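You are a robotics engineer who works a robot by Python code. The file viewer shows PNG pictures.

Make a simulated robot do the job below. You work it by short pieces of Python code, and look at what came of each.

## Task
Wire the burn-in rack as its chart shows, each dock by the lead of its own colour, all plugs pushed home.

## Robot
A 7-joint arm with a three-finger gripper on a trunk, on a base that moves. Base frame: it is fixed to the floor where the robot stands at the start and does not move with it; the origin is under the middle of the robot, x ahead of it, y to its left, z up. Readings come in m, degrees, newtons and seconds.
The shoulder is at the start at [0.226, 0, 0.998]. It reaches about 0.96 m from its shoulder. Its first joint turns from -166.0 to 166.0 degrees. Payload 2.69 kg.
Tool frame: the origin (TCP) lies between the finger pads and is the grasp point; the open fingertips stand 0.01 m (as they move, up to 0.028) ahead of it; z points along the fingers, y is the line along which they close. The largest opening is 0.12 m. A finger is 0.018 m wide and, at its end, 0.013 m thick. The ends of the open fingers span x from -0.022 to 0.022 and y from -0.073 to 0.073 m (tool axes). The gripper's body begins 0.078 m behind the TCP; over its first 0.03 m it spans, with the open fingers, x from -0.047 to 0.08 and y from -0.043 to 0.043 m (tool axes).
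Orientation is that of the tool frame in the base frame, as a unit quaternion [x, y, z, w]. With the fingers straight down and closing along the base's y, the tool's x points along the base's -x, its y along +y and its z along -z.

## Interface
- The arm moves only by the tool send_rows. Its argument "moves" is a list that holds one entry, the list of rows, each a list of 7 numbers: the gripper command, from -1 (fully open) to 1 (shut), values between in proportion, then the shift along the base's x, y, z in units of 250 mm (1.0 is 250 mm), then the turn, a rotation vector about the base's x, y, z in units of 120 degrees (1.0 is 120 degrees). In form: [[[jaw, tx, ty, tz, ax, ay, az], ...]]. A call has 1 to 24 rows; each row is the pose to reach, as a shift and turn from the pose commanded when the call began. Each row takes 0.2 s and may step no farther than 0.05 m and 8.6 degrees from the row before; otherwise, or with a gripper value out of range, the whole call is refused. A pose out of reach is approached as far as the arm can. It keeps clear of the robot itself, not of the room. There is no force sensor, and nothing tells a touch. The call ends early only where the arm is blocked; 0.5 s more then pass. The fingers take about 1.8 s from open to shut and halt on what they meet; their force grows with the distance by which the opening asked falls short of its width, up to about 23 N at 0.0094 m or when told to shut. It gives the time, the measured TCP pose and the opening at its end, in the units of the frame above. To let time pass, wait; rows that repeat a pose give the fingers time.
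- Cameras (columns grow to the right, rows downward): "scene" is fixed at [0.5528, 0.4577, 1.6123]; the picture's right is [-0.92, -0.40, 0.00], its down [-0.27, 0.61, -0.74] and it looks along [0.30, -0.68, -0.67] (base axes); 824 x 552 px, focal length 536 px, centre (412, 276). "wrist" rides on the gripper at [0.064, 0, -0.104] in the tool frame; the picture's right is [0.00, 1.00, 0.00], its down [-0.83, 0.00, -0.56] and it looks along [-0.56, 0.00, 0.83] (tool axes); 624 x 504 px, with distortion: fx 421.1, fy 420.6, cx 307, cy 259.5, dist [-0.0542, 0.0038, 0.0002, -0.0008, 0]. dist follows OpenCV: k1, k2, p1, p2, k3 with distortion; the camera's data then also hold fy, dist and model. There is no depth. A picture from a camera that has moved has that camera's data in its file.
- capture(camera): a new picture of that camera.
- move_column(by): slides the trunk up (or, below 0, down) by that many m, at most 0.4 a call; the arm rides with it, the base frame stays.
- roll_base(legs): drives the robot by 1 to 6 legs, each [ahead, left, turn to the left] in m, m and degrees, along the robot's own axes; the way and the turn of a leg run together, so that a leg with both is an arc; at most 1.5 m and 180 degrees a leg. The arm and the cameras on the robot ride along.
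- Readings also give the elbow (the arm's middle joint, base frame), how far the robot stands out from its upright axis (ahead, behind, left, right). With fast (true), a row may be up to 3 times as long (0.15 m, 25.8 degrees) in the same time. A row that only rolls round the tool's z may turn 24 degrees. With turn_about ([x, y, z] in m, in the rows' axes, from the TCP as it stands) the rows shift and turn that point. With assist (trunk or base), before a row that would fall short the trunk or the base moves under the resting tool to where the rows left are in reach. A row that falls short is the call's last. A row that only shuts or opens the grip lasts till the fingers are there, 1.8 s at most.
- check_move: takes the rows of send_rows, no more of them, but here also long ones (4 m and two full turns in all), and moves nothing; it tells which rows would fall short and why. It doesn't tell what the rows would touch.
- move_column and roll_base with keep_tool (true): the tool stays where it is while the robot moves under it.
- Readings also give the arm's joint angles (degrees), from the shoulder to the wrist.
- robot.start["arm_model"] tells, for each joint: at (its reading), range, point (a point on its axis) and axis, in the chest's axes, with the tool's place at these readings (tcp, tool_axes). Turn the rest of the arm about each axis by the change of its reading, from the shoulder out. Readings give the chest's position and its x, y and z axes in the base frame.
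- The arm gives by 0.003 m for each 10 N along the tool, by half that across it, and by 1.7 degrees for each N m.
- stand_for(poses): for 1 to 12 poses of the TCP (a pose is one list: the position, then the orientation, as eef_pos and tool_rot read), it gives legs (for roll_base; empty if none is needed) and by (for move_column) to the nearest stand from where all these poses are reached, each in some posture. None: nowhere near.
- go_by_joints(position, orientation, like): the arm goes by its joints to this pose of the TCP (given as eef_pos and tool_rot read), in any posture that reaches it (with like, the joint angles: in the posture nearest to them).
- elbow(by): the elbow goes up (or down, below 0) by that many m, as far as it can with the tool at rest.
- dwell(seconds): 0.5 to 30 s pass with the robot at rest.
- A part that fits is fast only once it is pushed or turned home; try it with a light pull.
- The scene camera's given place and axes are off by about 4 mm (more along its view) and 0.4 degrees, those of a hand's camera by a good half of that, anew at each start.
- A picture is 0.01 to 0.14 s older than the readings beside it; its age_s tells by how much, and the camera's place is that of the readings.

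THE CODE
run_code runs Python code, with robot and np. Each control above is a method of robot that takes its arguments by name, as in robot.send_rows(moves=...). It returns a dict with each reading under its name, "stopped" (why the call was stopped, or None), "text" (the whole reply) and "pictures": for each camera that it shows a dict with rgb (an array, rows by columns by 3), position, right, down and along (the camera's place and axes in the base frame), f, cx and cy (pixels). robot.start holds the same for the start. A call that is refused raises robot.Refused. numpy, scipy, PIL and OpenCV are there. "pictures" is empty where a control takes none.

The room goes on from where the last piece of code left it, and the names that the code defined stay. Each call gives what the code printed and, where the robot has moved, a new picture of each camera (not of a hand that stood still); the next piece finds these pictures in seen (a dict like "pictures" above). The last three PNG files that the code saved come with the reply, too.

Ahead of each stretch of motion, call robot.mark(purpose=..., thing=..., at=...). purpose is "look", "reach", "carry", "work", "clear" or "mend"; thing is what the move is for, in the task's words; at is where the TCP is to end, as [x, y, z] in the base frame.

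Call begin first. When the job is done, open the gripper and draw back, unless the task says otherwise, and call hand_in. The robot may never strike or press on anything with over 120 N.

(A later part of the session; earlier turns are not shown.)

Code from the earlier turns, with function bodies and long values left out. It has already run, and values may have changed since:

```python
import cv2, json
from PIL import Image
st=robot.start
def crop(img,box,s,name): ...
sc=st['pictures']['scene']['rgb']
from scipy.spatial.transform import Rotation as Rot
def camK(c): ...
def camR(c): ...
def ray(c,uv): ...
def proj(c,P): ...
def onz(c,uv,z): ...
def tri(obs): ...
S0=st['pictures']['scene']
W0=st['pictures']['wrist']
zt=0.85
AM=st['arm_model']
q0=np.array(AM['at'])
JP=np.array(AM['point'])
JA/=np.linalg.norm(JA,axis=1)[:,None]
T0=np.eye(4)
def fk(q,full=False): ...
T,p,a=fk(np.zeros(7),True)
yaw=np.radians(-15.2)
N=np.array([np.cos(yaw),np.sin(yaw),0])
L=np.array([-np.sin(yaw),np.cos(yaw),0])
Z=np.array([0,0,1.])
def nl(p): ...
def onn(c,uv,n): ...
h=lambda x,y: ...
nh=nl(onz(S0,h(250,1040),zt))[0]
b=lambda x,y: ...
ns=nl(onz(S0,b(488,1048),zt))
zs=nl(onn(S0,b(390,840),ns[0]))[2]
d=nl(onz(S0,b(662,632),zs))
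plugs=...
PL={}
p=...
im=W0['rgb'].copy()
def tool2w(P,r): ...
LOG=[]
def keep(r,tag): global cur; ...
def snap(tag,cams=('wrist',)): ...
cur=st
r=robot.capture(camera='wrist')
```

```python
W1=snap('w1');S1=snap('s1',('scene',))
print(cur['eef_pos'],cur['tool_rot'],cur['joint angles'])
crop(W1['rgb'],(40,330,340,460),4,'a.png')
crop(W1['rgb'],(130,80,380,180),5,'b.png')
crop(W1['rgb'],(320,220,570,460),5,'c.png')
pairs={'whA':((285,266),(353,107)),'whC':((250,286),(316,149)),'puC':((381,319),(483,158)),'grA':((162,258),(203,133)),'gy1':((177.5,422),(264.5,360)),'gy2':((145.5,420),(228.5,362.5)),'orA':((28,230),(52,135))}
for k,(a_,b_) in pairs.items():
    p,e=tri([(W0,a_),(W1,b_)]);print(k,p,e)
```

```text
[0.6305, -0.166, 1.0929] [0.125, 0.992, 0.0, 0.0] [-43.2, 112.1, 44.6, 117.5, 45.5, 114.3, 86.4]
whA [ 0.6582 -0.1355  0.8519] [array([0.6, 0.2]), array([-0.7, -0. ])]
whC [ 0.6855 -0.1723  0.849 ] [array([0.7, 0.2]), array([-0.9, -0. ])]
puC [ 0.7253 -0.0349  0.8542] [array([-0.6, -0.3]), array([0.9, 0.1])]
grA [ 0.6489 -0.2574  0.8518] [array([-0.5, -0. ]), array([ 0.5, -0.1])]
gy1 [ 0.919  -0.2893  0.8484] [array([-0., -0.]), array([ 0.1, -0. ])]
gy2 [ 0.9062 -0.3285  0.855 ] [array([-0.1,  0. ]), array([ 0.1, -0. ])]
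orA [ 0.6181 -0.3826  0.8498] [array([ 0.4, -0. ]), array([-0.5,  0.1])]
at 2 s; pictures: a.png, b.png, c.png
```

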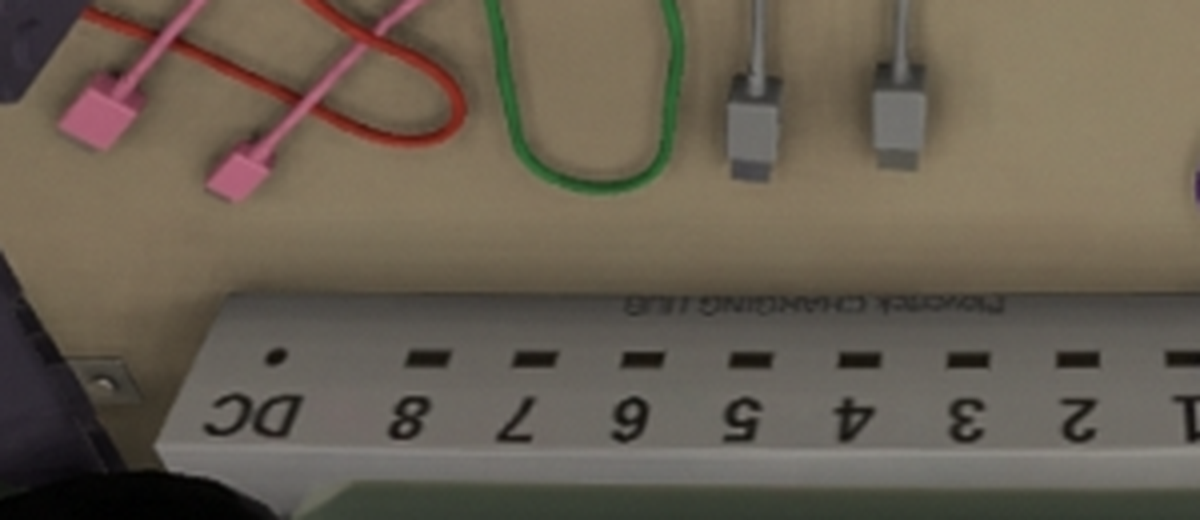

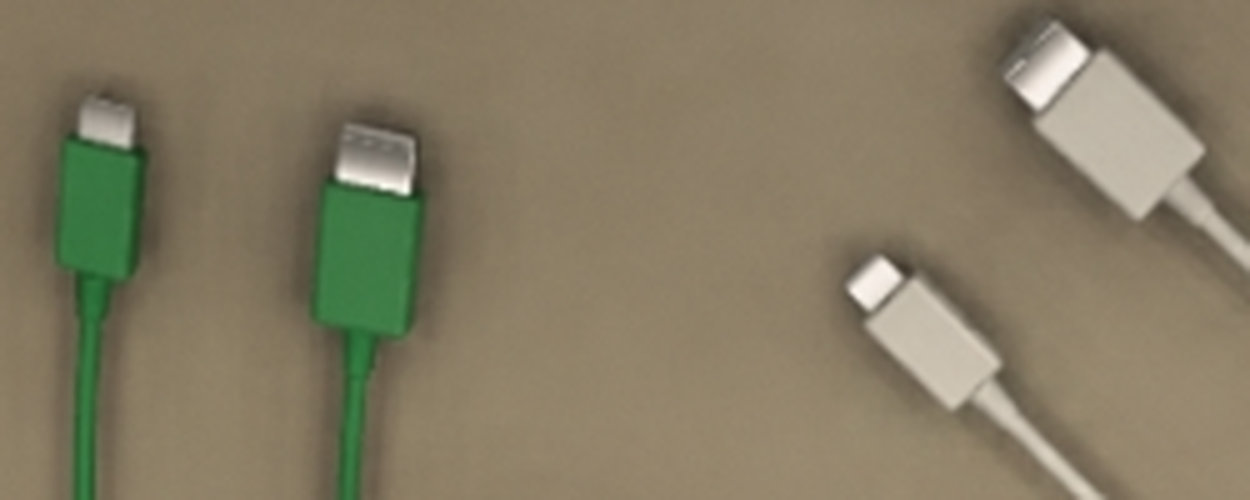

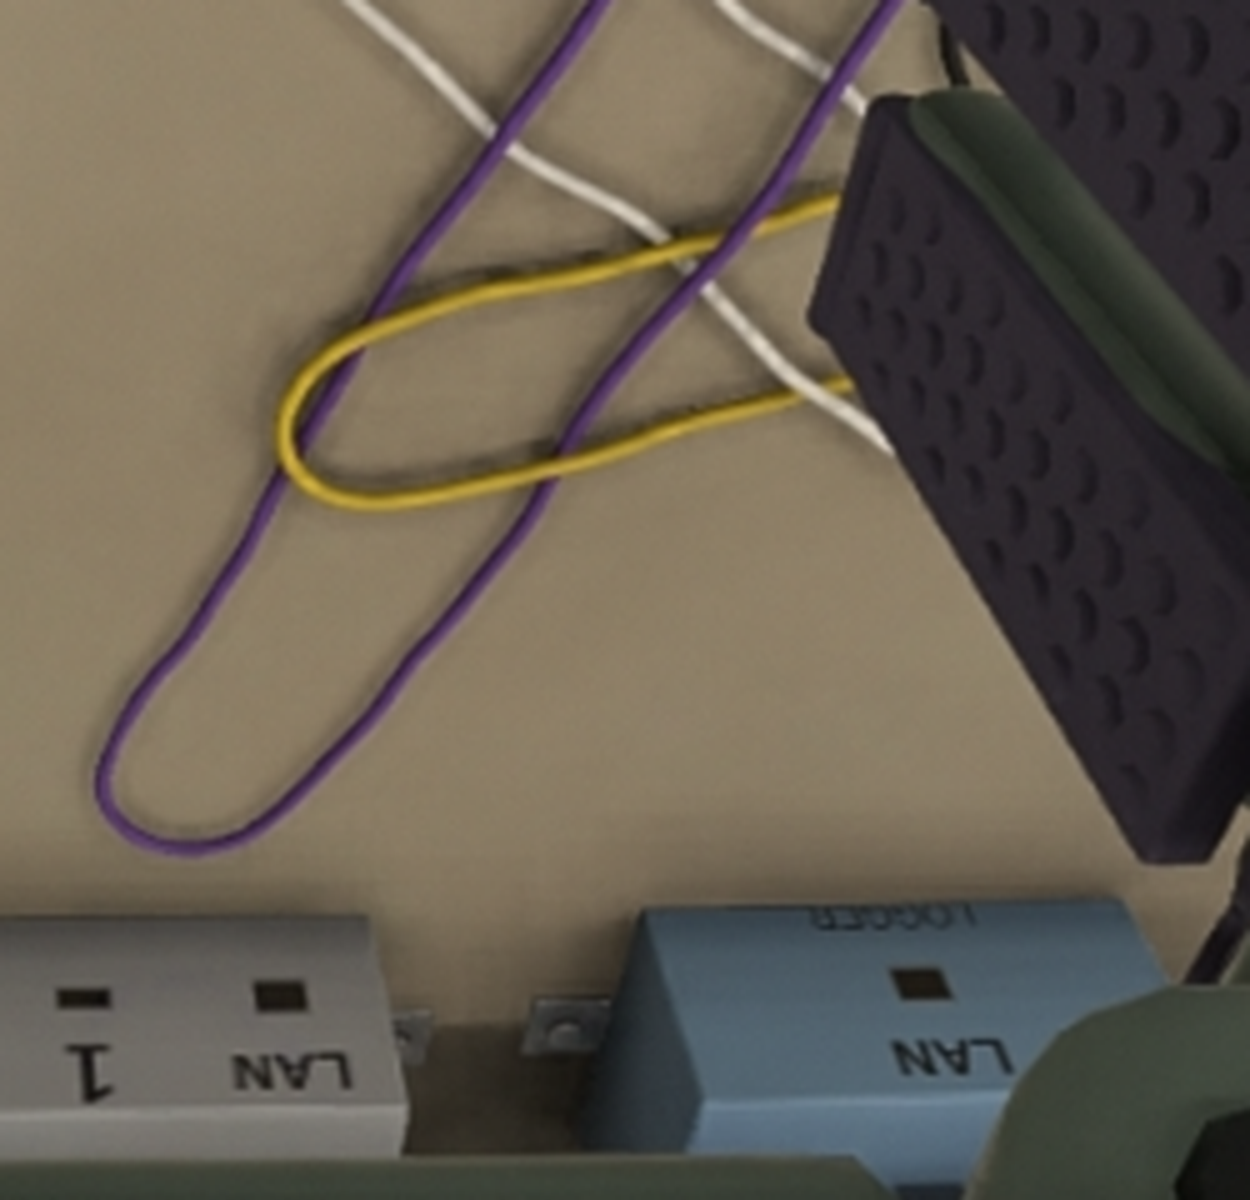

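```python
from scipy import ndimage as ndi
from scipy.optimize import least_squares
def gray(c): return c['rgb'].astype(float).mean(2)
def blob(c,uv,rx,ry):
    g=gray(c);x,y=int(round(uv[0])),int(round(uv[1]))
    w=g[y-ry:y+ry+1,x-rx:x+rx+1];bg=np.median(np.r_[w[0],w[-1],w[:,0],w[:,-1]])
    m=np.clip((bg-w)/(bg-w.min())-0.15,0,None);cy,cx=ndi.center_of_mass(m)
    return np.array([x-rx+cx,y-ry+cy])
names=['DC','8','7','6','5','4','3','2','1','LAN','LOG']
g1=[(109,419),(147,419.5),(173.5,419.5),(200.5,419.7),(227.5,419.7),(254.5,419.7),(282,419.7),(309.5,419.5),(336.5,419.3),(376,419),(504,416.5)]
zt=0.843
for n_,uv in zip(names,g1):
    b_=blob(W1,uv,8,4);print(n_,b_,onz(W1,b_,zt+0.025))
for uv in [(98,403.2),(393.5,402.7),(449,401.5),(544,399.5)]: print(onz(W1,uv,zt))
print('gy1',[onz(W1,(40+x/4-.5,330+y/4-.5),zt+.013) for x,y in [(873,87),(926,87),(925,148),(873,148)]])
print('gy2',[onz(W1,(40+x/4-.5,330+y/4-.5),zt+.013) for x,y in [(728,101),(780,101),(777,162),(726,160)]])
R0=Rot.from_quat([0,1,0,0])
def RT(yaw,pitch=0,roll=0):
    # yaw of the plug direction; pitch>0 noses the plug up; roll about the plug axis
    return Rot.from_euler('ZYX',[yaw,-pitch,roll],degrees=True)*R0
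def ypr(R):
    e=(R*R0.inv()).as_euler('ZYX',degrees=True);return np.array([e[0],-e[1],e[2]])
class Cmd: pass
C=Cmd();C.p=np.array([0.6315,-0.1663,1.0922]);C.e=np.array([-14.35,0,0.]);C.jaw=-1.
def jaw_of(w): return float(np.clip(1-2*w/0.12,-1,1))
def plan(wps,v=0.04,w=8.0,blend=0.03):
    # wps: list of (pos, ypr(unwrapped), jaw, [v]); returns samples on a corner-rounded path
    P=[np.r_[C.p,C.e]];J=[];V=[]
    for q in wps:
        e=np.array(q[1],float) if np.ndim(q[1]) else np.array([q[1],0,0.])
        P.append(np.r_[q[0],e]);J.append(q[2]);V.append(q[3] if len(q)>3 else v)
    D=[];Jd=[];Vd=[]
    for i in range(len(J)):
        a=P[i];b=P[i+1];n=max(2,int(max(np.linalg.norm(b[:3]-a[:3])/0.0002,np.abs(b[3:]-a[3:]).max()/0.05)))
        t=np.arange(1,n+1)/n;D.append(a+(b-a)*t[:,None]);Jd+= [J[i]]*n;Vd+=[V[i]]*n
    D=np.vstack([P[0]]+D);Vd=np.array(Vd)
    d=np.diff(D,axis=0);dt=np.maximum(np.linalg.norm(d[:,:3],axis=1)/Vd,np.linalg.norm(d[:,3:],axis=1)/w)+1e-9
    T=np.r_[0,np.cumsum(dt)];tot=T[-1]
    ts=np.arange(-1.5,tot+1.5,0.01);X=np.array([np.interp(ts,T,D[:,k]) for k in range(6)]).T
    k=int(min(1.2,tot/2)*100)//2*2+1
    X=ndi.uniform_filter1d(X,k,axis=0,mode='nearest');h=k*0.005
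    n=max(1,int(np.ceil(tot+2*h-1e-6)));tt=-h+(tot+2*h)*np.arange(1,n+1)/n
    S=np.array([np.interp(tt,ts,X[:,k_]) for k_ in range(6)]).T;S[-1]=P[-1]
    js=[Jd[min(len(Jd)-1,max(0,np.searchsorted(T,t_)-1))] for t_ in tt]
    return S,js
def rows_of(S,js):
    Rc=RT(*C.e);out=[]
    for s,j in zip(S,js):
        rv=(RT(*s[3:])*Rc.inv()).as_rotvec(degrees=True)
        out.append([float(j)]+[float(x) for x in (s[:3]-C.p)/0.25]+[float(x) for x in rv/120])
    return out
HIST=[]
def run(S,js,**kw):
    global cur
    i=0
    while i<len(S):
        n=min(24,len(S)-i)
        # keep the turn of one call under 118 degrees per axis
        while n>1 and np.abs(S[i:i+n,3:]-C.e).max()>175: n-=1
        r=robot.send_rows(moves=[rows_of(S[i:i+n],js[i:i+n])],**kw);cur=r
        C.p=S[i+n-1,:3].copy();C.e=S[i+n-1,3:].copy();C.jaw=js[i+n-1];i+=n
        HIST.append((C.p.copy(),C.e.copy(),{k:v for k,v in r.items() if k!='pictures'}))
        if r['stopped']: print('STOPPED',r['stopped']);print(r['text']);break
    return r
def rep():
    e=ypr(Rot.from_quat(cur['tool_rot']));de=(e-C.e+180)%360-180
    print('t',cur['time'],'cmd',C.p,C.e,'err mm',np.round((np.array(cur['eef_pos'])-C.p)*1e3,1),'deg',np.round(de,2),'w',cur['gripper_width'],'q',cur['joint angles'],'chest z',cur['chest position'][2])
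def go(wps,**kw):
    S,js=plan(wps,**kw);r=run(S,js);rep();return r
def chk(wps):
    S,js=plan(wps,v=0.3,w=45);r=robot.check_move(moves=[rows_of(S,js)]);print(r['text'])
chk([([0.88,-0.28,0.98],-14.35,0.5),([0.9,-0.285,0.875],-14.35,0.5),([0.99,-0.17,0.90],-14.35,0.5),([1.03,-0.01,0.90],-14.35,0.5)])
```

```text
DC [108.5738 418.8047] [ 0.956  -0.5082  0.868 ]
8 [146.5924 419.1781] [ 0.9676 -0.4601  0.868 ]
7 [173.2934 419.3553] [ 0.9756 -0.4267  0.868 ]
6 [200.2744 419.4325] [ 0.9836 -0.3931  0.868 ]
5 [227.2684 419.5795] [ 0.9919 -0.3598  0.868 ]
4 [254.4321 419.6098] [ 1.0001 -0.3264  0.868 ]
3 [281.6754 419.6094] [ 1.0083 -0.293   0.868 ]
2 [309.0489 419.4729] [ 1.0165 -0.2594  0.868 ]
1 [336.3336 419.2138] [ 1.0245 -0.226   0.868 ]
LAN [375.5924 418.789 ] [ 1.0363 -0.1777  0.868 ]
LOG [503.6838 416.2731] [ 1.075  -0.0179  0.868 ]
[ 0.9518 -0.5323  0.843 ]
[ 1.0438 -0.1518  0.843 ]
[ 1.0605 -0.0802  0.843 ]
[1.0914 0.045  0.843 ]
gy1 [array([ 0.8958, -0.2895,  0.856 ]), array([ 0.8994, -0.2749,  0.856 ]), array([ 0.9235, -0.2825,  0.856 ]), array([ 0.9199, -0.2972,  0.856 ])]
gy2 [array([ 0.8912, -0.3315,  0.856 ]), array([ 0.8948, -0.317 ,  0.856 ]), array([ 0.9188, -0.3266,  0.856 ]), array([ 0.9144, -0.3409,  0.856 ])]
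every row is in reach
at 2 s; pictures: scene, wrist
```

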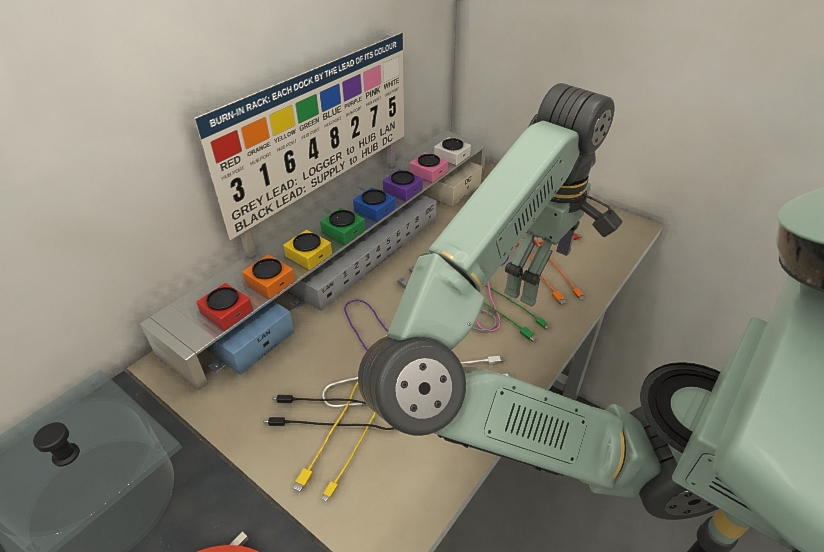

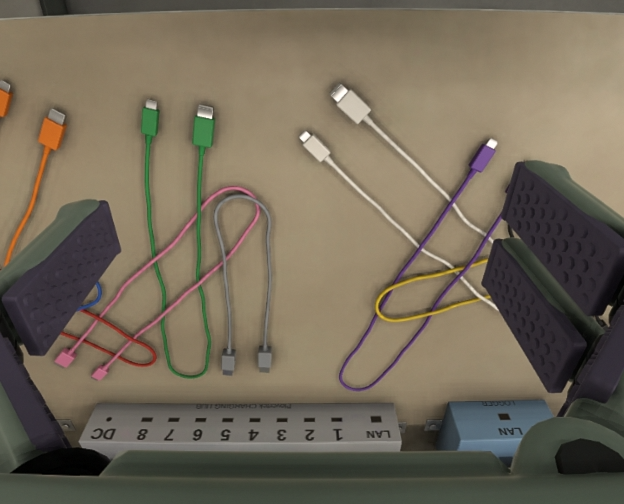

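```python
robot.mark(purpose='reach',thing='grey lead, first plug',at=[0.899,-0.283,0.872])
go([([0.85,-0.27,0.985],-14.5,jaw_of(0.085))])
W2=snap('w2');print(W2['position'],W2['right'],W2['down'])
crop(W2['rgb'],(0,0,624,504),2,'a.png')
```

```text
t 4.0 cmd [ 0.85  -0.27   0.985] [-14.5   0.    0. ] err mm [-1.3  0.4 -0.4] deg [ 0.14 -0.11 -0.01] w 0.0849 q [-28.8, 108.2, 75.3, 88.1, 71.6, 104.7, 116.0] chest z 0.9978
[ 0.7863 -0.2536  1.0881] [0.2447 0.9696 0.0009] [ 0.8075 -0.2043  0.5533]
at 4 s; pictures: scene, wrist, a.png
```

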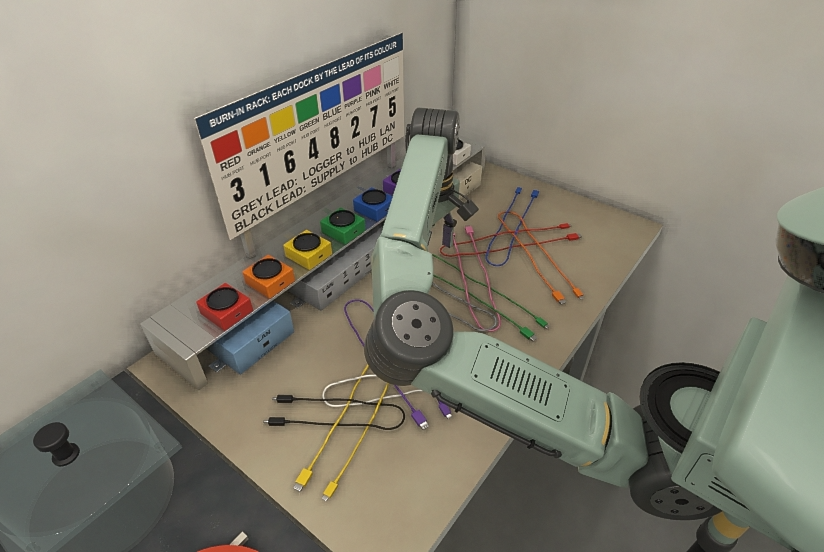

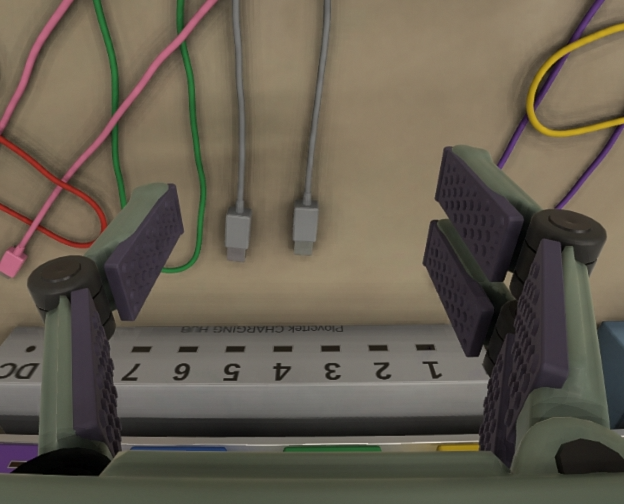

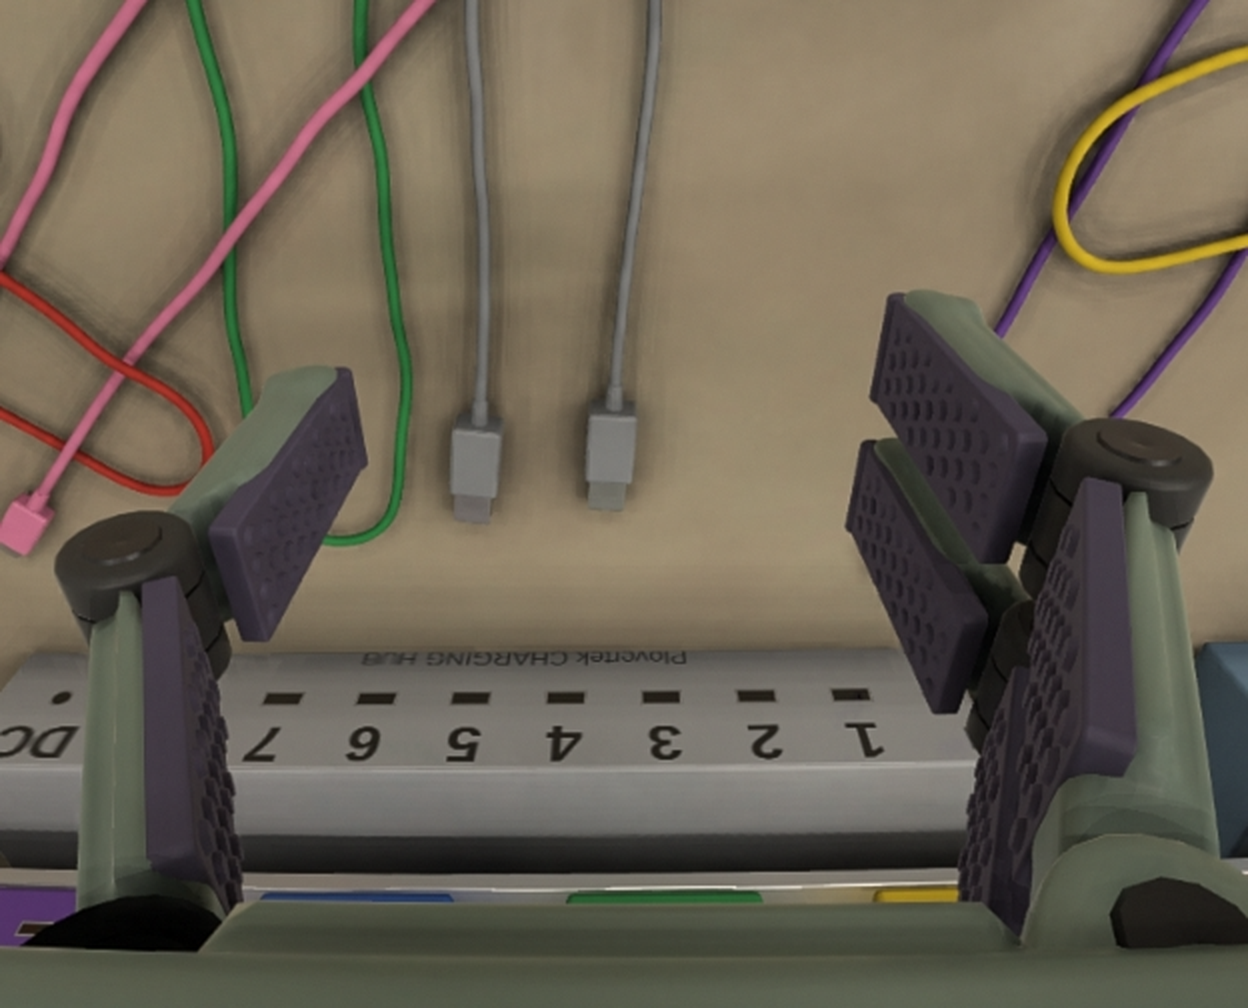

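```python
def zoom(c,box,s,name,grid=10,pts=None,lines=None,gain=1.0):
    x0,y0,x1,y1=[int(v) for v in box];img=c['rgb'] if isinstance(c,dict) else c
    M=np.array([[s,0,-(x0)*s+ (s-1)/2],[0,s,-(y0)*s+(s-1)/2]],float)
    im=cv2.warpAffine(img,M,(int((x1-x0)*s),int((y1-y0)*s)),flags=cv2.INTER_CUBIC)
    if gain!=1: im=np.uint8(255*(im/255.)**(1/gain))
    im=np.ascontiguousarray(im)
    f=lambda u:(np.array(u,float)-[x0,y0])*s+(s-1)/2
    if grid:
        for x in range((x0//grid+1)*grid,x1,grid):
            X=int(round(f((x,0))[0]));cv2.line(im,(X,0),(X,8),(255,255,0),1);cv2.putText(im,str(x),(X-12,20),0,0.4,(255,255,0),1)
        for y in range((y0//grid+1)*grid,y1,grid):
            Y=int(round(f((0,y))[1]));cv2.line(im,(0,Y),(8,Y),(255,255,0),1);cv2.putText(im,str(y),(10,Y+4),0,0.4,(255,255,0),1)
    for u in (pts if pts is not None else []):
        cv2.circle(im,tuple(np.int32(f(u)*16)),40,(255,0,0),1,cv2.LINE_AA,4)
    for ln in (lines or []):
        col=(0,255,255)
        if isinstance(ln,tuple): ln,col=ln
        cv2.polylines(im,[np.int32(f(ln)*16)],False,col,1,cv2.LINE_AA,4)
    if name: Image.fromarray(im).save(name)
    return im
def unz(box,s,x,y): return np.array([(x-(s-1)/2)/s+box[0],(y-(s-1)/2)/s+box[1]])
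zoom(W2,(410,135,560,365),5,'a.png',gain=1.6)
zoom(W2,(20,170,200,335),6,'b.png',gain=1.6)
zoom(W2,(210,185,340,275),9,'c.png',gain=1.2)
g2={'DC':(30.5,348.5),'7':(141,349),'6':(188,349),'5':(235,349),'4':(282.5,348.5),'3':(330,348),'2':(377.5,347.5),'1':(425,347)}
G1=dict(zip(names,g1))
for k in g2:
    print(k,tri([(W1,blob(W1,G1[k],8,4)),(W2,blob(W2,g2[k],13 if k!='DC' else 7,6))]))
```

```text
DC (array([ 0.9511, -0.5039,  0.8727]), [array([-0.4,  0.4]), array([ 0.7, -0.6])])
7 (array([ 0.9728, -0.4251,  0.8704]), [array([-0.3,  0.1]), array([ 0.5, -0.2])])
6 (array([ 0.982 , -0.3924,  0.8693]), [array([-0.2,  0.1]), array([ 0.3, -0.1])])
5 (array([ 0.9899, -0.3589,  0.8695]), [array([-0., -0.]), array([0.1, 0. ])])
4 (array([ 0.9976, -0.3252,  0.87  ]), [array([0.1, 0. ]), array([-0.2, -0.1])])
3 (array([ 1.0043, -0.2915,  0.8712]), [array([0.2, 0.1]), array([-0.3, -0.2])])
2 (array([ 1.0116, -0.258 ,  0.8718]), [array([0.2, 0.2]), array([-0.3, -0.3])])
1 (array([ 1.019 , -0.2248,  0.8723]), [array([0.2, 0.2]), array([-0.3, -0.4])])
at 4 s; pictures: a.png, b.png, c.png
```

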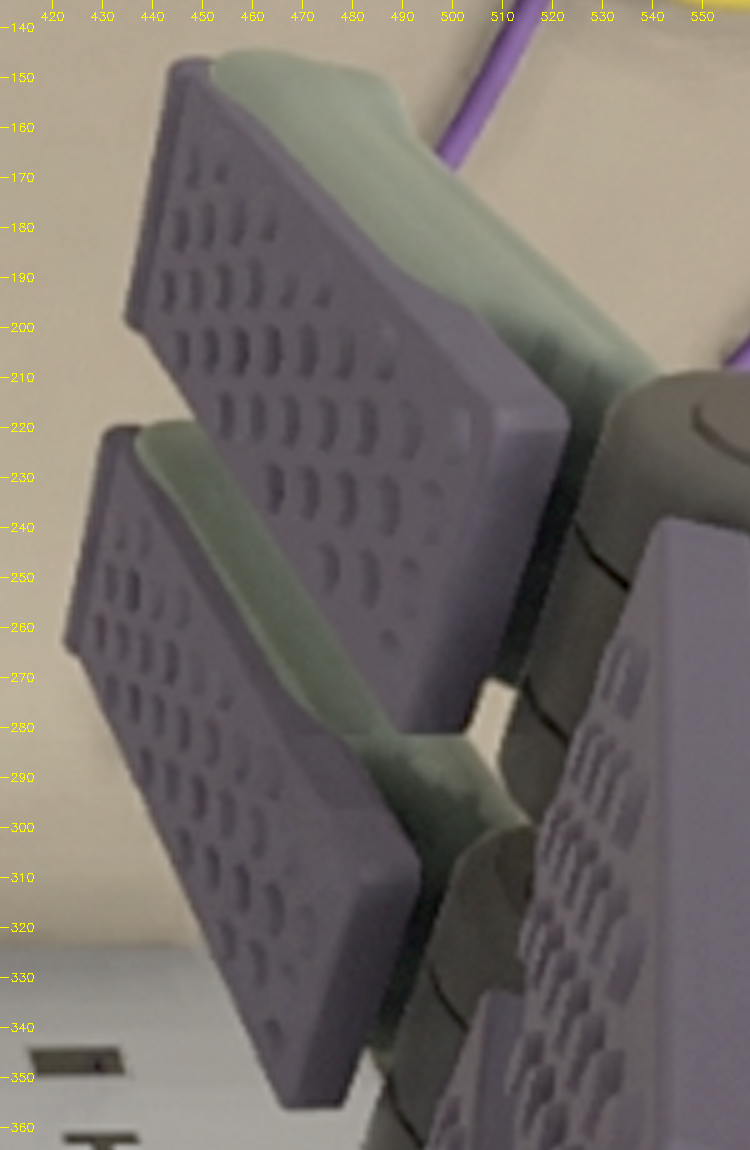

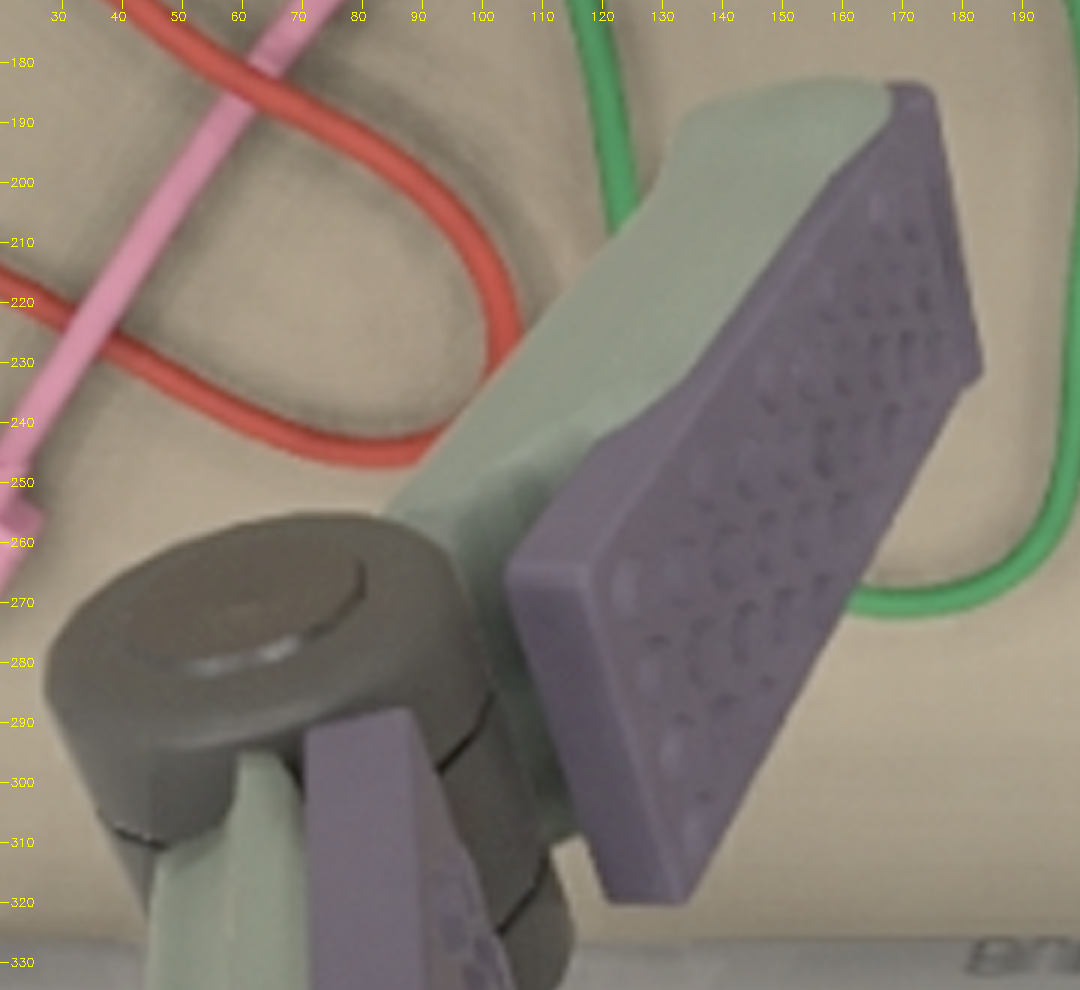

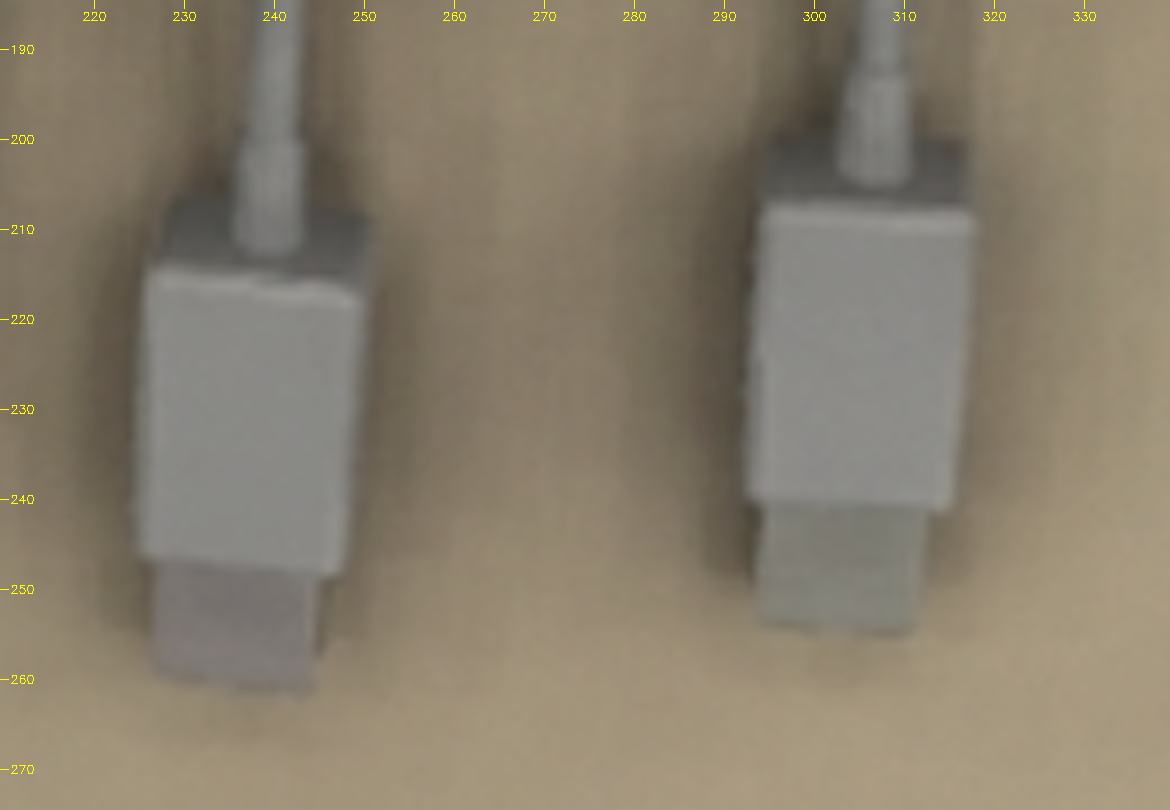

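```python
Kw=dict(f=421.1,fy=420.6,cx=307.,cy=259.5,dist=np.array([-0.0542,0.0038,0.0002,-0.0008,0]))
def mkcam(pos,Rm,rgb=None):
    d=dict(Kw);d.update(position=np.array(pos,float),right=Rm[:,0],down=Rm[:,1],along=Rm[:,2]);
    if rgb is not None: d['rgb']=rgb
    return d
a_=np.arcsin(0.556)
Rm0=np.array([[0,1,0],[-np.cos(a_),0,-np.sin(a_)],[-np.sin(a_),0,np.cos(a_)]]).T
CT=mkcam([0.064,0,-0.103],Rm0)
def onplane(c,uv,p0,nrm):
    v=ray(c,uv);t=((np.array(p0)-c['position'])@nrm)/(v@nrm);return c['position']+v*np.expand_dims(t,-1)
ey=np.array([0,1.,0])
w=0.0849/2
for nm,uv,y in [('rear tip +x',(443.5,147),w),('rear tip -x',(434.5,199),w),('fwd tip +x',(430.5,220),w),('fwd tip -x',(422.5,264),w),('rear top +x',(508,217),w),('fwd top +x',(481,311),w),('fwd top -x',(465.5,356),w),('single tip+',(175,184),-w),('single tip-',(183.5,232),-w),('single top+',(117.5,264),-w),('single top-',(134,320),-w)]:
    print(nm,onplane(CT,uv,[0,y,0],ey)*1e3)
for c,r_ in ((W0,st),(W1,W1),(W2,W2)):
    Rt=Rot.from_quat(r_['tool_rot']);print(Rt.inv().apply(c['position']-np.array(r_['eef_pos']))*1e3,(Rot.from_matrix(Rm0).inv()*Rt.inv()*Rot.from_matrix(camR(c))).as_rotvec(degrees=True))
for nm,q2,q1 in (('gy1',[(294.3,207),(318,208),(315.3,241.3),(292.6,240)],[(873,87),(926,87),(925,148),(873,148)]),('gy2',[(225.8,214),(250.3,216.3),(247.8,248.6),(225,246.5)],[(728,101),(780,101),(777,162),(726,160)])):
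    for u2,u1 in zip(q2,q1): print(nm,tri([(W2,u2),(W1,(40+u1[0]/4-.375,330+u1[1]/4-.375))]))
```

```text
rear tip +x [21.0743 42.45   24.1512]
rear tip -x [ 3.3513 42.45   23.9319]
fwd tip +x [-4.7012 42.45   24.1506]
fwd tip -x [-23.0156  42.45    24.1091]
rear top +x [ 22.7284  42.45   -25.1379]
fwd top +x [ -2.9323  42.45   -25.5499]
fwd top -x [-19.4756  42.45   -24.7209]
single tip+ [  9.397  -42.45    22.3701]
single tip- [ -8.2677 -42.45    22.0653]
single top+ [ 11.2378 -42.45   -25.9329]
single top- [ -5.2753 -42.45   -26.1729]
[  63.6    0.5 -103.1] [-0.0074  0.1025 -0.1535]
[  63.8823   -0.4622 -100.9   ] [ 0.0004  0.2524 -0.2061]
[  64.6239   -0.006  -103.372 ] [ 0.0699  0.1675 -0.1299]
gy1 (array([ 0.8967, -0.2895,  0.8553]), [array([-0.3, -0.1]), array([0.2, 0. ])])
gy1 (array([ 0.9018, -0.2756,  0.8538]), [array([-0.1, -0. ]), array([0., 0.])])
gy1 (array([ 0.9234, -0.2824,  0.8563]), [array([0.1, 0. ]), array([-0.1, -0. ])])
gy1 (array([ 0.9175, -0.296 ,  0.8586]), [array([-0.1, -0. ]), array([0.1, 0. ])])
gy2 (array([ 0.8902, -0.3309,  0.8572]), [array([0.3, 0. ]), array([-0.2,  0. ])])
gy2 (array([ 0.8969, -0.3179,  0.854 ]), [array([-0.1, -0. ]), array([0., 0.])])
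gy2 (array([ 0.9171, -0.3257,  0.8578]), [array([0.2, 0. ]), array([-0.1, -0. ])])
gy2 (array([ 0.911 , -0.3389,  0.8596]), [array([0.1, 0. ]), array([-0.,  0.])])
at 4 s; pictures: none, as the robot has not moved
```

```python
q=onz(W2,[(294.3,207),(318,208),(315.3,241.3),(292.6,240)],0.856);print(q)
fr=(q[2]+q[3])/2;re=(q[0]+q[1])/2;d=fr-re;psi=np.degrees(np.arctan2(d[1],d[0]));print(np.linalg.norm(d),psi)
def dirv(y): return np.array([np.cos(np.radians(y)),np.sin(np.radians(y)),0.])
def latv(y): return dirv(y+90)
p=fr-0.0235*dirv(psi);p[2]=0.903
go([(p,psi,jaw_of(0.030))],v=0.025)
W3=snap('w3');print(W3['position'])
zoom(W3,(0,0,624,504),2,'a.png',grid=50)
```

```text
[[ 0.8965 -0.2892  0.856 ]
 [ 0.9007 -0.2753  0.856 ]
 [ 0.9235 -0.2825  0.856 ]
 [ 0.919  -0.2964  0.856 ]]
0.023734554180118023 -17.642954032930337
t 5.7 cmd [ 0.8989 -0.2823  0.903 ] [-17.643   0.      0.   ] err mm [-0.5  2.  -1.4] deg [0.04 0.11 0.02] w 0.0297 q [-26.2, 101.6, 82.2, 83.2, 79.4, 98.9, 124.6] chest z 0.9978
[ 0.8375 -0.2618  1.0049]
at 6 s; pictures: scene, wrist, a.png
```

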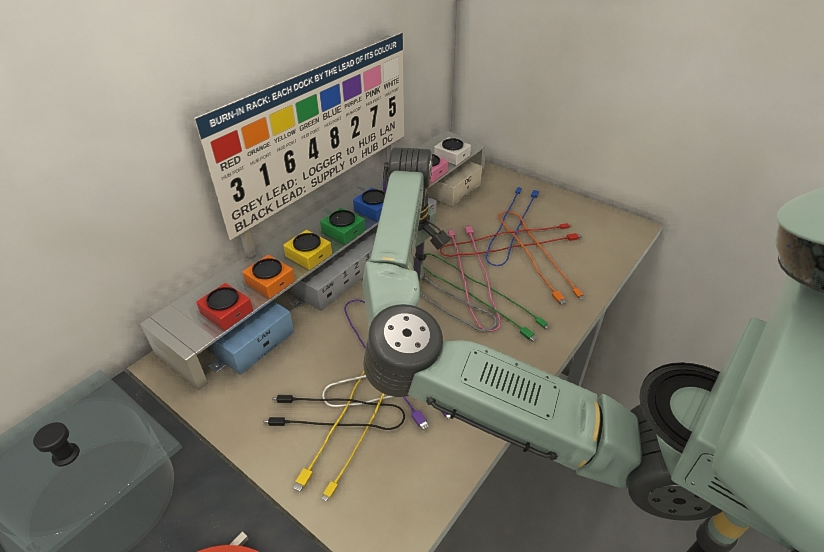

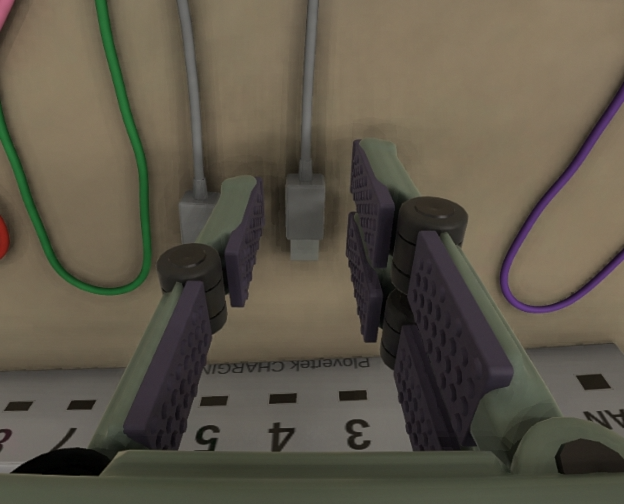

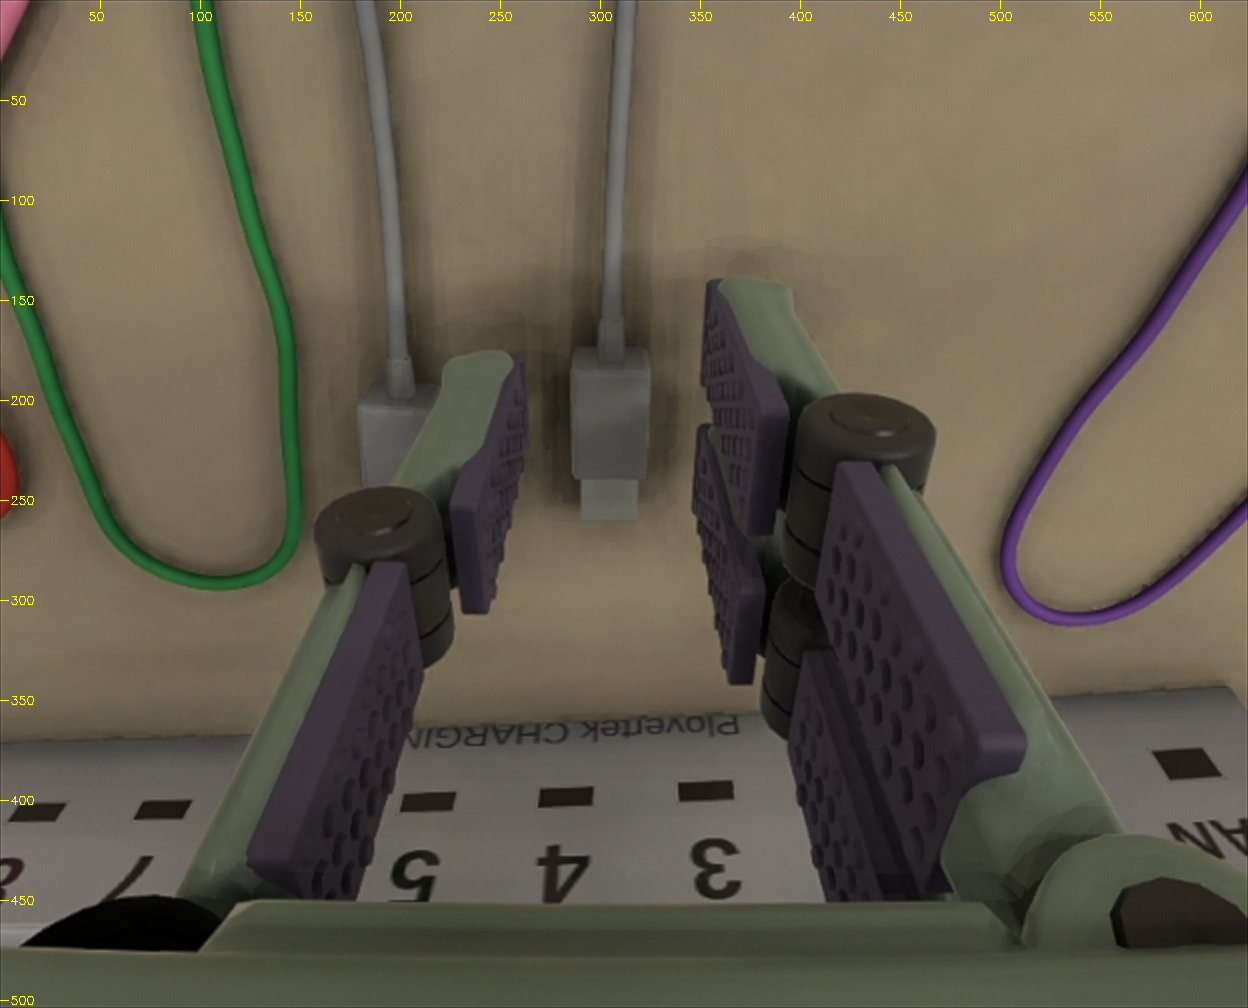

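```python
def undist(c,uv):
    K,d=camK(c);return cv2.undistortPoints(np.array(uv,float).reshape(-1,1,2),K,d).reshape(-1,2)
def fproj(pos,Rm,P):
    Q=(P-pos)@Rm;x=Q[:,:2]/Q[:,2:3];return x
def imgf(c):
    if 'f32' not in c: c['f32']=c['rgb'].astype(np.float32)
    return c['f32']
def edge_pts(c,cam,A,B,r=3.0,step=2.0,trim=0.15,pol=0,minamp=6,chan=None,near=0.0):
    # measured image points along the projected edge A-B; pol=+1: brighter on the normal side (normal = dir rotated by +90 in the image)
    ab=proj(cam,np.array([A,B]));Lp=np.linalg.norm(ab[1]-ab[0])
    n=max(2,int(Lp*(1-2*trim)/step));t=np.linspace(trim,1-trim,n)
    P=np.array(A)+np.outer(t,np.array(B)-np.array(A));u=proj(cam,P);u2=proj(cam,P+1e-3*(np.array(B)-np.array(A)))
    d=u2-u;d/=np.linalg.norm(d,axis=1)[:,None];nr=np.c_[-d[:,1],d[:,0]]
    s=np.arange(-r-1.5,r+1.51,0.25);im=imgf(c);prof=0
    for o in (-0.7,0,0.7):
        X=u[:,None,:]+nr[:,None,:]*s[None,:,None]+o*d[:,None,:]
        prof=prof+cv2.remap(im,X[...,0].astype(np.float32),X[...,1].astype(np.float32),cv2.INTER_CUBIC,borderMode=cv2.BORDER_REPLICATE)/3
    g=ndi.gaussian_filter1d(prof,2.0,axis=1,order=1)*4
    if chan is not None: gm=g@np.array(chan,float);gm=gm*pol if pol else np.abs(gm)
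    elif pol: gm=g.mean(2)*pol
    else: gm=np.linalg.norm(g,axis=2)/1.732
    out=[];H,W=im.shape[:2]
    for i in range(n):
        if not(2<u[i,0]<W-3 and 2<u[i,1]<H-3): continue
        sc_=gm[i]*np.exp(-0.5*(s/near)**2) if near else gm[i]
        k=6+np.argmax(sc_[6:-6])
        for _ in range(4):
            if gm[i,k+1]>gm[i,k] and k<len(s)-3:k+=1
            elif gm[i,k-1]>gm[i,k] and k>2:k-=1
        if gm[i,k]<minamp or gm[i,k]<gm[i,k-1] or gm[i,k]<gm[i,k+1]: continue
        den=gm[i,k-1]-2*gm[i,k]+gm[i,k+1];o=0.5*(gm[i,k-1]-gm[i,k+1])/den if den<0 else 0
        out.append(u[i]+nr[i]*(s[k]+o*0.25))
    return np.array(out).reshape(-1,2)
def line_res(pos,Rm,A,B,xn):
    a=(A-pos)@Rm;b=(B-pos)@Rm;l=np.cross(a,b);return 421*(xn@l[:2]+l[2])/np.hypot(l[0],l[1])
def rect_edges(c,cam,Q,dark=True,**kw):
    # Q: 4 corners; returns measured points for each side, with the inside dark (or None: any)
    u=proj(cam,Q);ar=np.cross(np.r_[u[1]-u[0],0],np.r_[u[2]-u[1],0])[2];sg=(-1 if ar>0 else 1)
    return [edge_pts(c,cam,Q[i],Q[(i+1)%4],pol=(sg if dark else 0),**kw) for i in range(4)]
# hub model: origin = face centre at socket height
HP=dict(x=0.9945,y=-0.3425,z=0.869,yaw=-13.9,pitch=0.0342,lan=0.169,aw=0.0130,ah=0.0056,rw=0.0126,rh=0.009,bot=-0.025,top=0.031,log=0.333,logn=0.0,logz=0.0)
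def hubP(h,l,z,n=0.): return np.array([h['x'],h['y'],h['z']])+dirv(h['yaw'])*n+latv(h['yaw'])*l+Z*z
def sockQ(h,k):
    n=0;z=0
    if k=='LAN': l,w,hh=h['lan'],h['rw'],h['rh']
    elif k=='LOG': l,w,hh,n,z=h['log'],h['rw'],h['rh'],h['logn'],h['logz']
    else: l,w,hh=(4.5-int(k))*h['pitch'],h['aw'],h['ah']
    return np.array([hubP(h,l+a*w/2,z+b*hh/2,n) for a,b in ((-1,-1),(1,-1),(1,1),(-1,1))])
for c,nm in ((W1,'a.png'),(W2,'b.png'),(W3,'c.png')):
    ls=[proj(c,sockQ(HP,k)[[0,1,2,3,0]]) for k in list('12345678')+['LAN','LOG']]+[proj(c,np.array([hubP(HP,l,HP[z]) for l in np.linspace(-.195,.195,20)])) for z in ('bot','top')]
    y=int(proj(c,hubP(HP,0,0))[1]);zoom(c,(0,y-60,624,y+50),2.5,nm,grid=50,lines=ls)
```

```text
at 6 s; pictures: a.png, b.png, c.png
```

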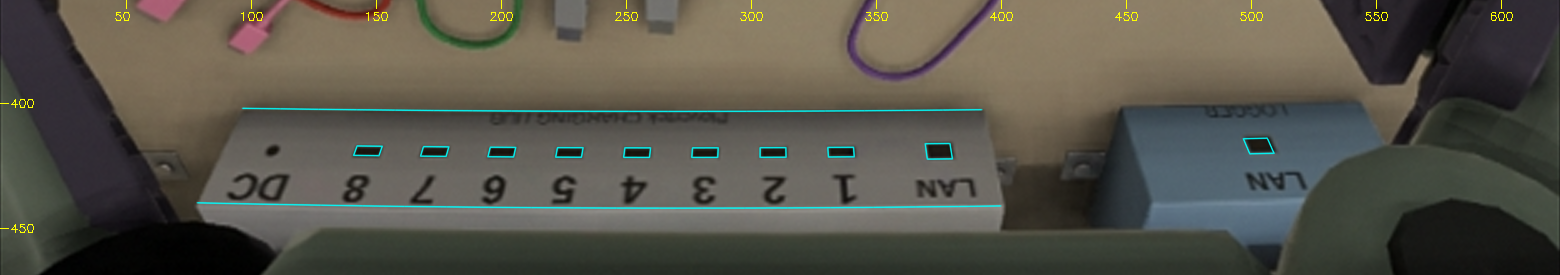

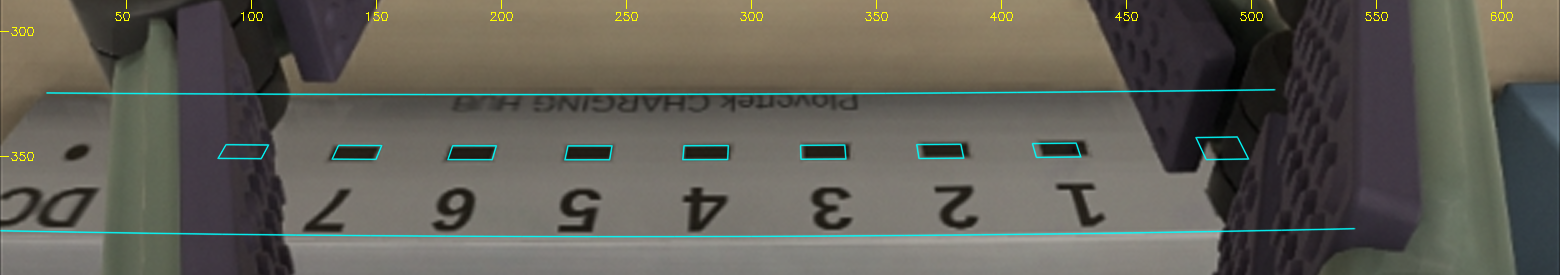

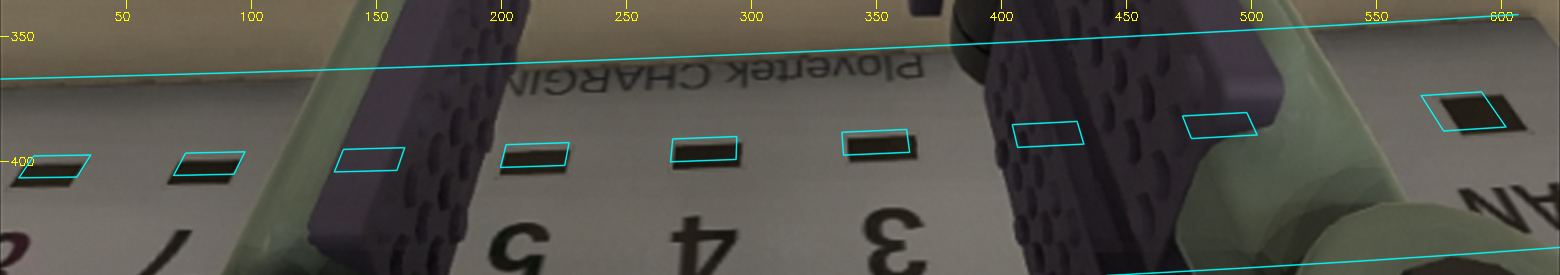

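```python
def fkw(r):
    T=fk(np.array(r['joint angles']));A=np.array(r['chest axes']).T
    return np.array(r['chest position'])+A@T[:3,3],Rot.from_matrix(A@T[:3,:3])
for p_,e_,r in HIST:
    a,b=fkw(r);print(p_,e_,(a-p_)*1e3,ypr(b),r['chest position'],r['chest axes'][0],r['robot x, y, heading'])
W0=dict(W0);W0.update({k:st[k] for k in ('eef_pos','tool_rot','gripper_width','joint angles')})
MG=np.array([0.064,0,-0.1027])
def prior(c):
    Rt=Rot.from_quat(c['tool_rot']);return (np.array(c['eef_pos'])+c['position']-Rt.apply(MG))/2,Rt
HE=np.zeros(6)  # mount correction: shift (m, tool axes), turn (rad, camera axes)
def camfrom(p,Rt,he=None):
    he=HE if he is None else he
    return p+Rt.apply(MG+he[:3]),Rt.as_matrix()@Rm0@Rot.from_rotvec(he[3:]).as_matrix()
def pnp_centres(c,ks,uvs):
    p,Rt=prior(c);P=np.array([sockQ(HP,k).mean(0) for k in ks]);xn=undist(c,uvs)
    def f(x):
        pos,Rm=camfrom(p+x[:3],Rot.from_rotvec(x[3:])*Rt);return np.r_[(fproj(pos,Rm,P)-xn).ravel()*421/0.3,x[:3]/0.003,x[3:]/0.004]
    x=least_squares(f,np.zeros(6),x_scale=1e-3).x;return mkcam(*camfrom(p+x[:3],Rot.from_rotvec(x[3:])*Rt))
def hub_obs(c,cam,ks,bots=(),tops=()):
    E=[]
    for k in ks:
        for i,pt in enumerate(rect_edges(c,cam,sockQ(HP,k),r=1.5,step=1.5,trim=0.25)):
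            if len(pt): E.append((('s',k,i),undist(c,pt),pt))
    for a,b in bots:
        pt=edge_pts(c,cam,hubP(HP,a,HP['bot']),hubP(HP,b,HP['bot']),r=3,step=6,trim=0,chan=(1,0,-1),minamp=2)
        E.append((('bot',),undist(c,pt),pt))
    for a,b in tops:
        pt=edge_pts(c,cam,hubP(HP,a,HP['top']),hubP(HP,b,HP['top']),r=3,step=6,trim=0,minamp=2)
        E.append((('top',),undist(c,pt),pt))
    return E
def edge3d(h,key):
    if key[0]=='s':
        Q=sockQ(h,key[1]);return Q[key[2]],Q[(key[2]+1)%4]
    return hubP(h,-.2,h[key[0]]),hubP(h,.2,h[key[0]])
V={}
ks=list('12345678')+['LAN','LOG'];cam=pnp_centres(W1,ks,[blob(W1,G1[k],8,4) for k in ks]);V['w1']=dict(c=W1,E=hub_obs(W1,cam,ks,[(-.18,-.07),(.08,.18)],[(-.18,.18)]))
ks=list('1234567');cam=pnp_centres(W2,ks,[blob(W2,g2[k],13,6) for k in ks]);V['w2']=dict(c=W2,E=hub_obs(W2,cam,ks,[(-.1,-.065),(.075,.12)],[(-.09,.13)]))
g3={'8':(18.5,405.7),'7':(81,404.5),'5':(214,400.6),'4':(282.5,398.3),'3':(352.7,395.3),'LAN':(593,381.5)}
ks=list(g3);cam=pnp_centres(W3,ks,[blob(W3,g3[k],17 if k!='LAN' else 21,8 if k!='LAN' else 11) for k in ks]);V['w3']=dict(c=W3,E=hub_obs(W3,cam,ks,[(-.15,-.085),(.16,.185)]))
V['w0']=dict(c=W0,E=[])
zoom(W3,(0,330,624,430),2.5,'a.png',grid=50,pts=np.vstack([e[2] for e in V['w3']['E']]))
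zoom(W3,(270,150,345,270),9,'b.png',gain=1.3)
zoom(W3,(225,130,400,260),7,'c.png',gain=1.6)
```

```text
[ 0.85  -0.27   0.985] [-14.5   0.    0. ] [-0.3062  0.924  -0.5348] [-14.4058  -0.1389   0.0924] [0.3139, 0.0355, 0.9978] [0.9688, -0.248, -0.0001] [0.1886, 0.0652, -14.4]
[ 0.8989 -0.2823  0.903 ] [-17.643   0.      0.   ] [ 0.6084  1.9419 -0.8922] [-17.5755   0.1525   0.0191] [0.3138, 0.0355, 0.9978] [0.9688, -0.248, 0.0001] [0.1886, 0.0652, -14.4]
at 6 s; pictures: a.png, b.png, c.png
```

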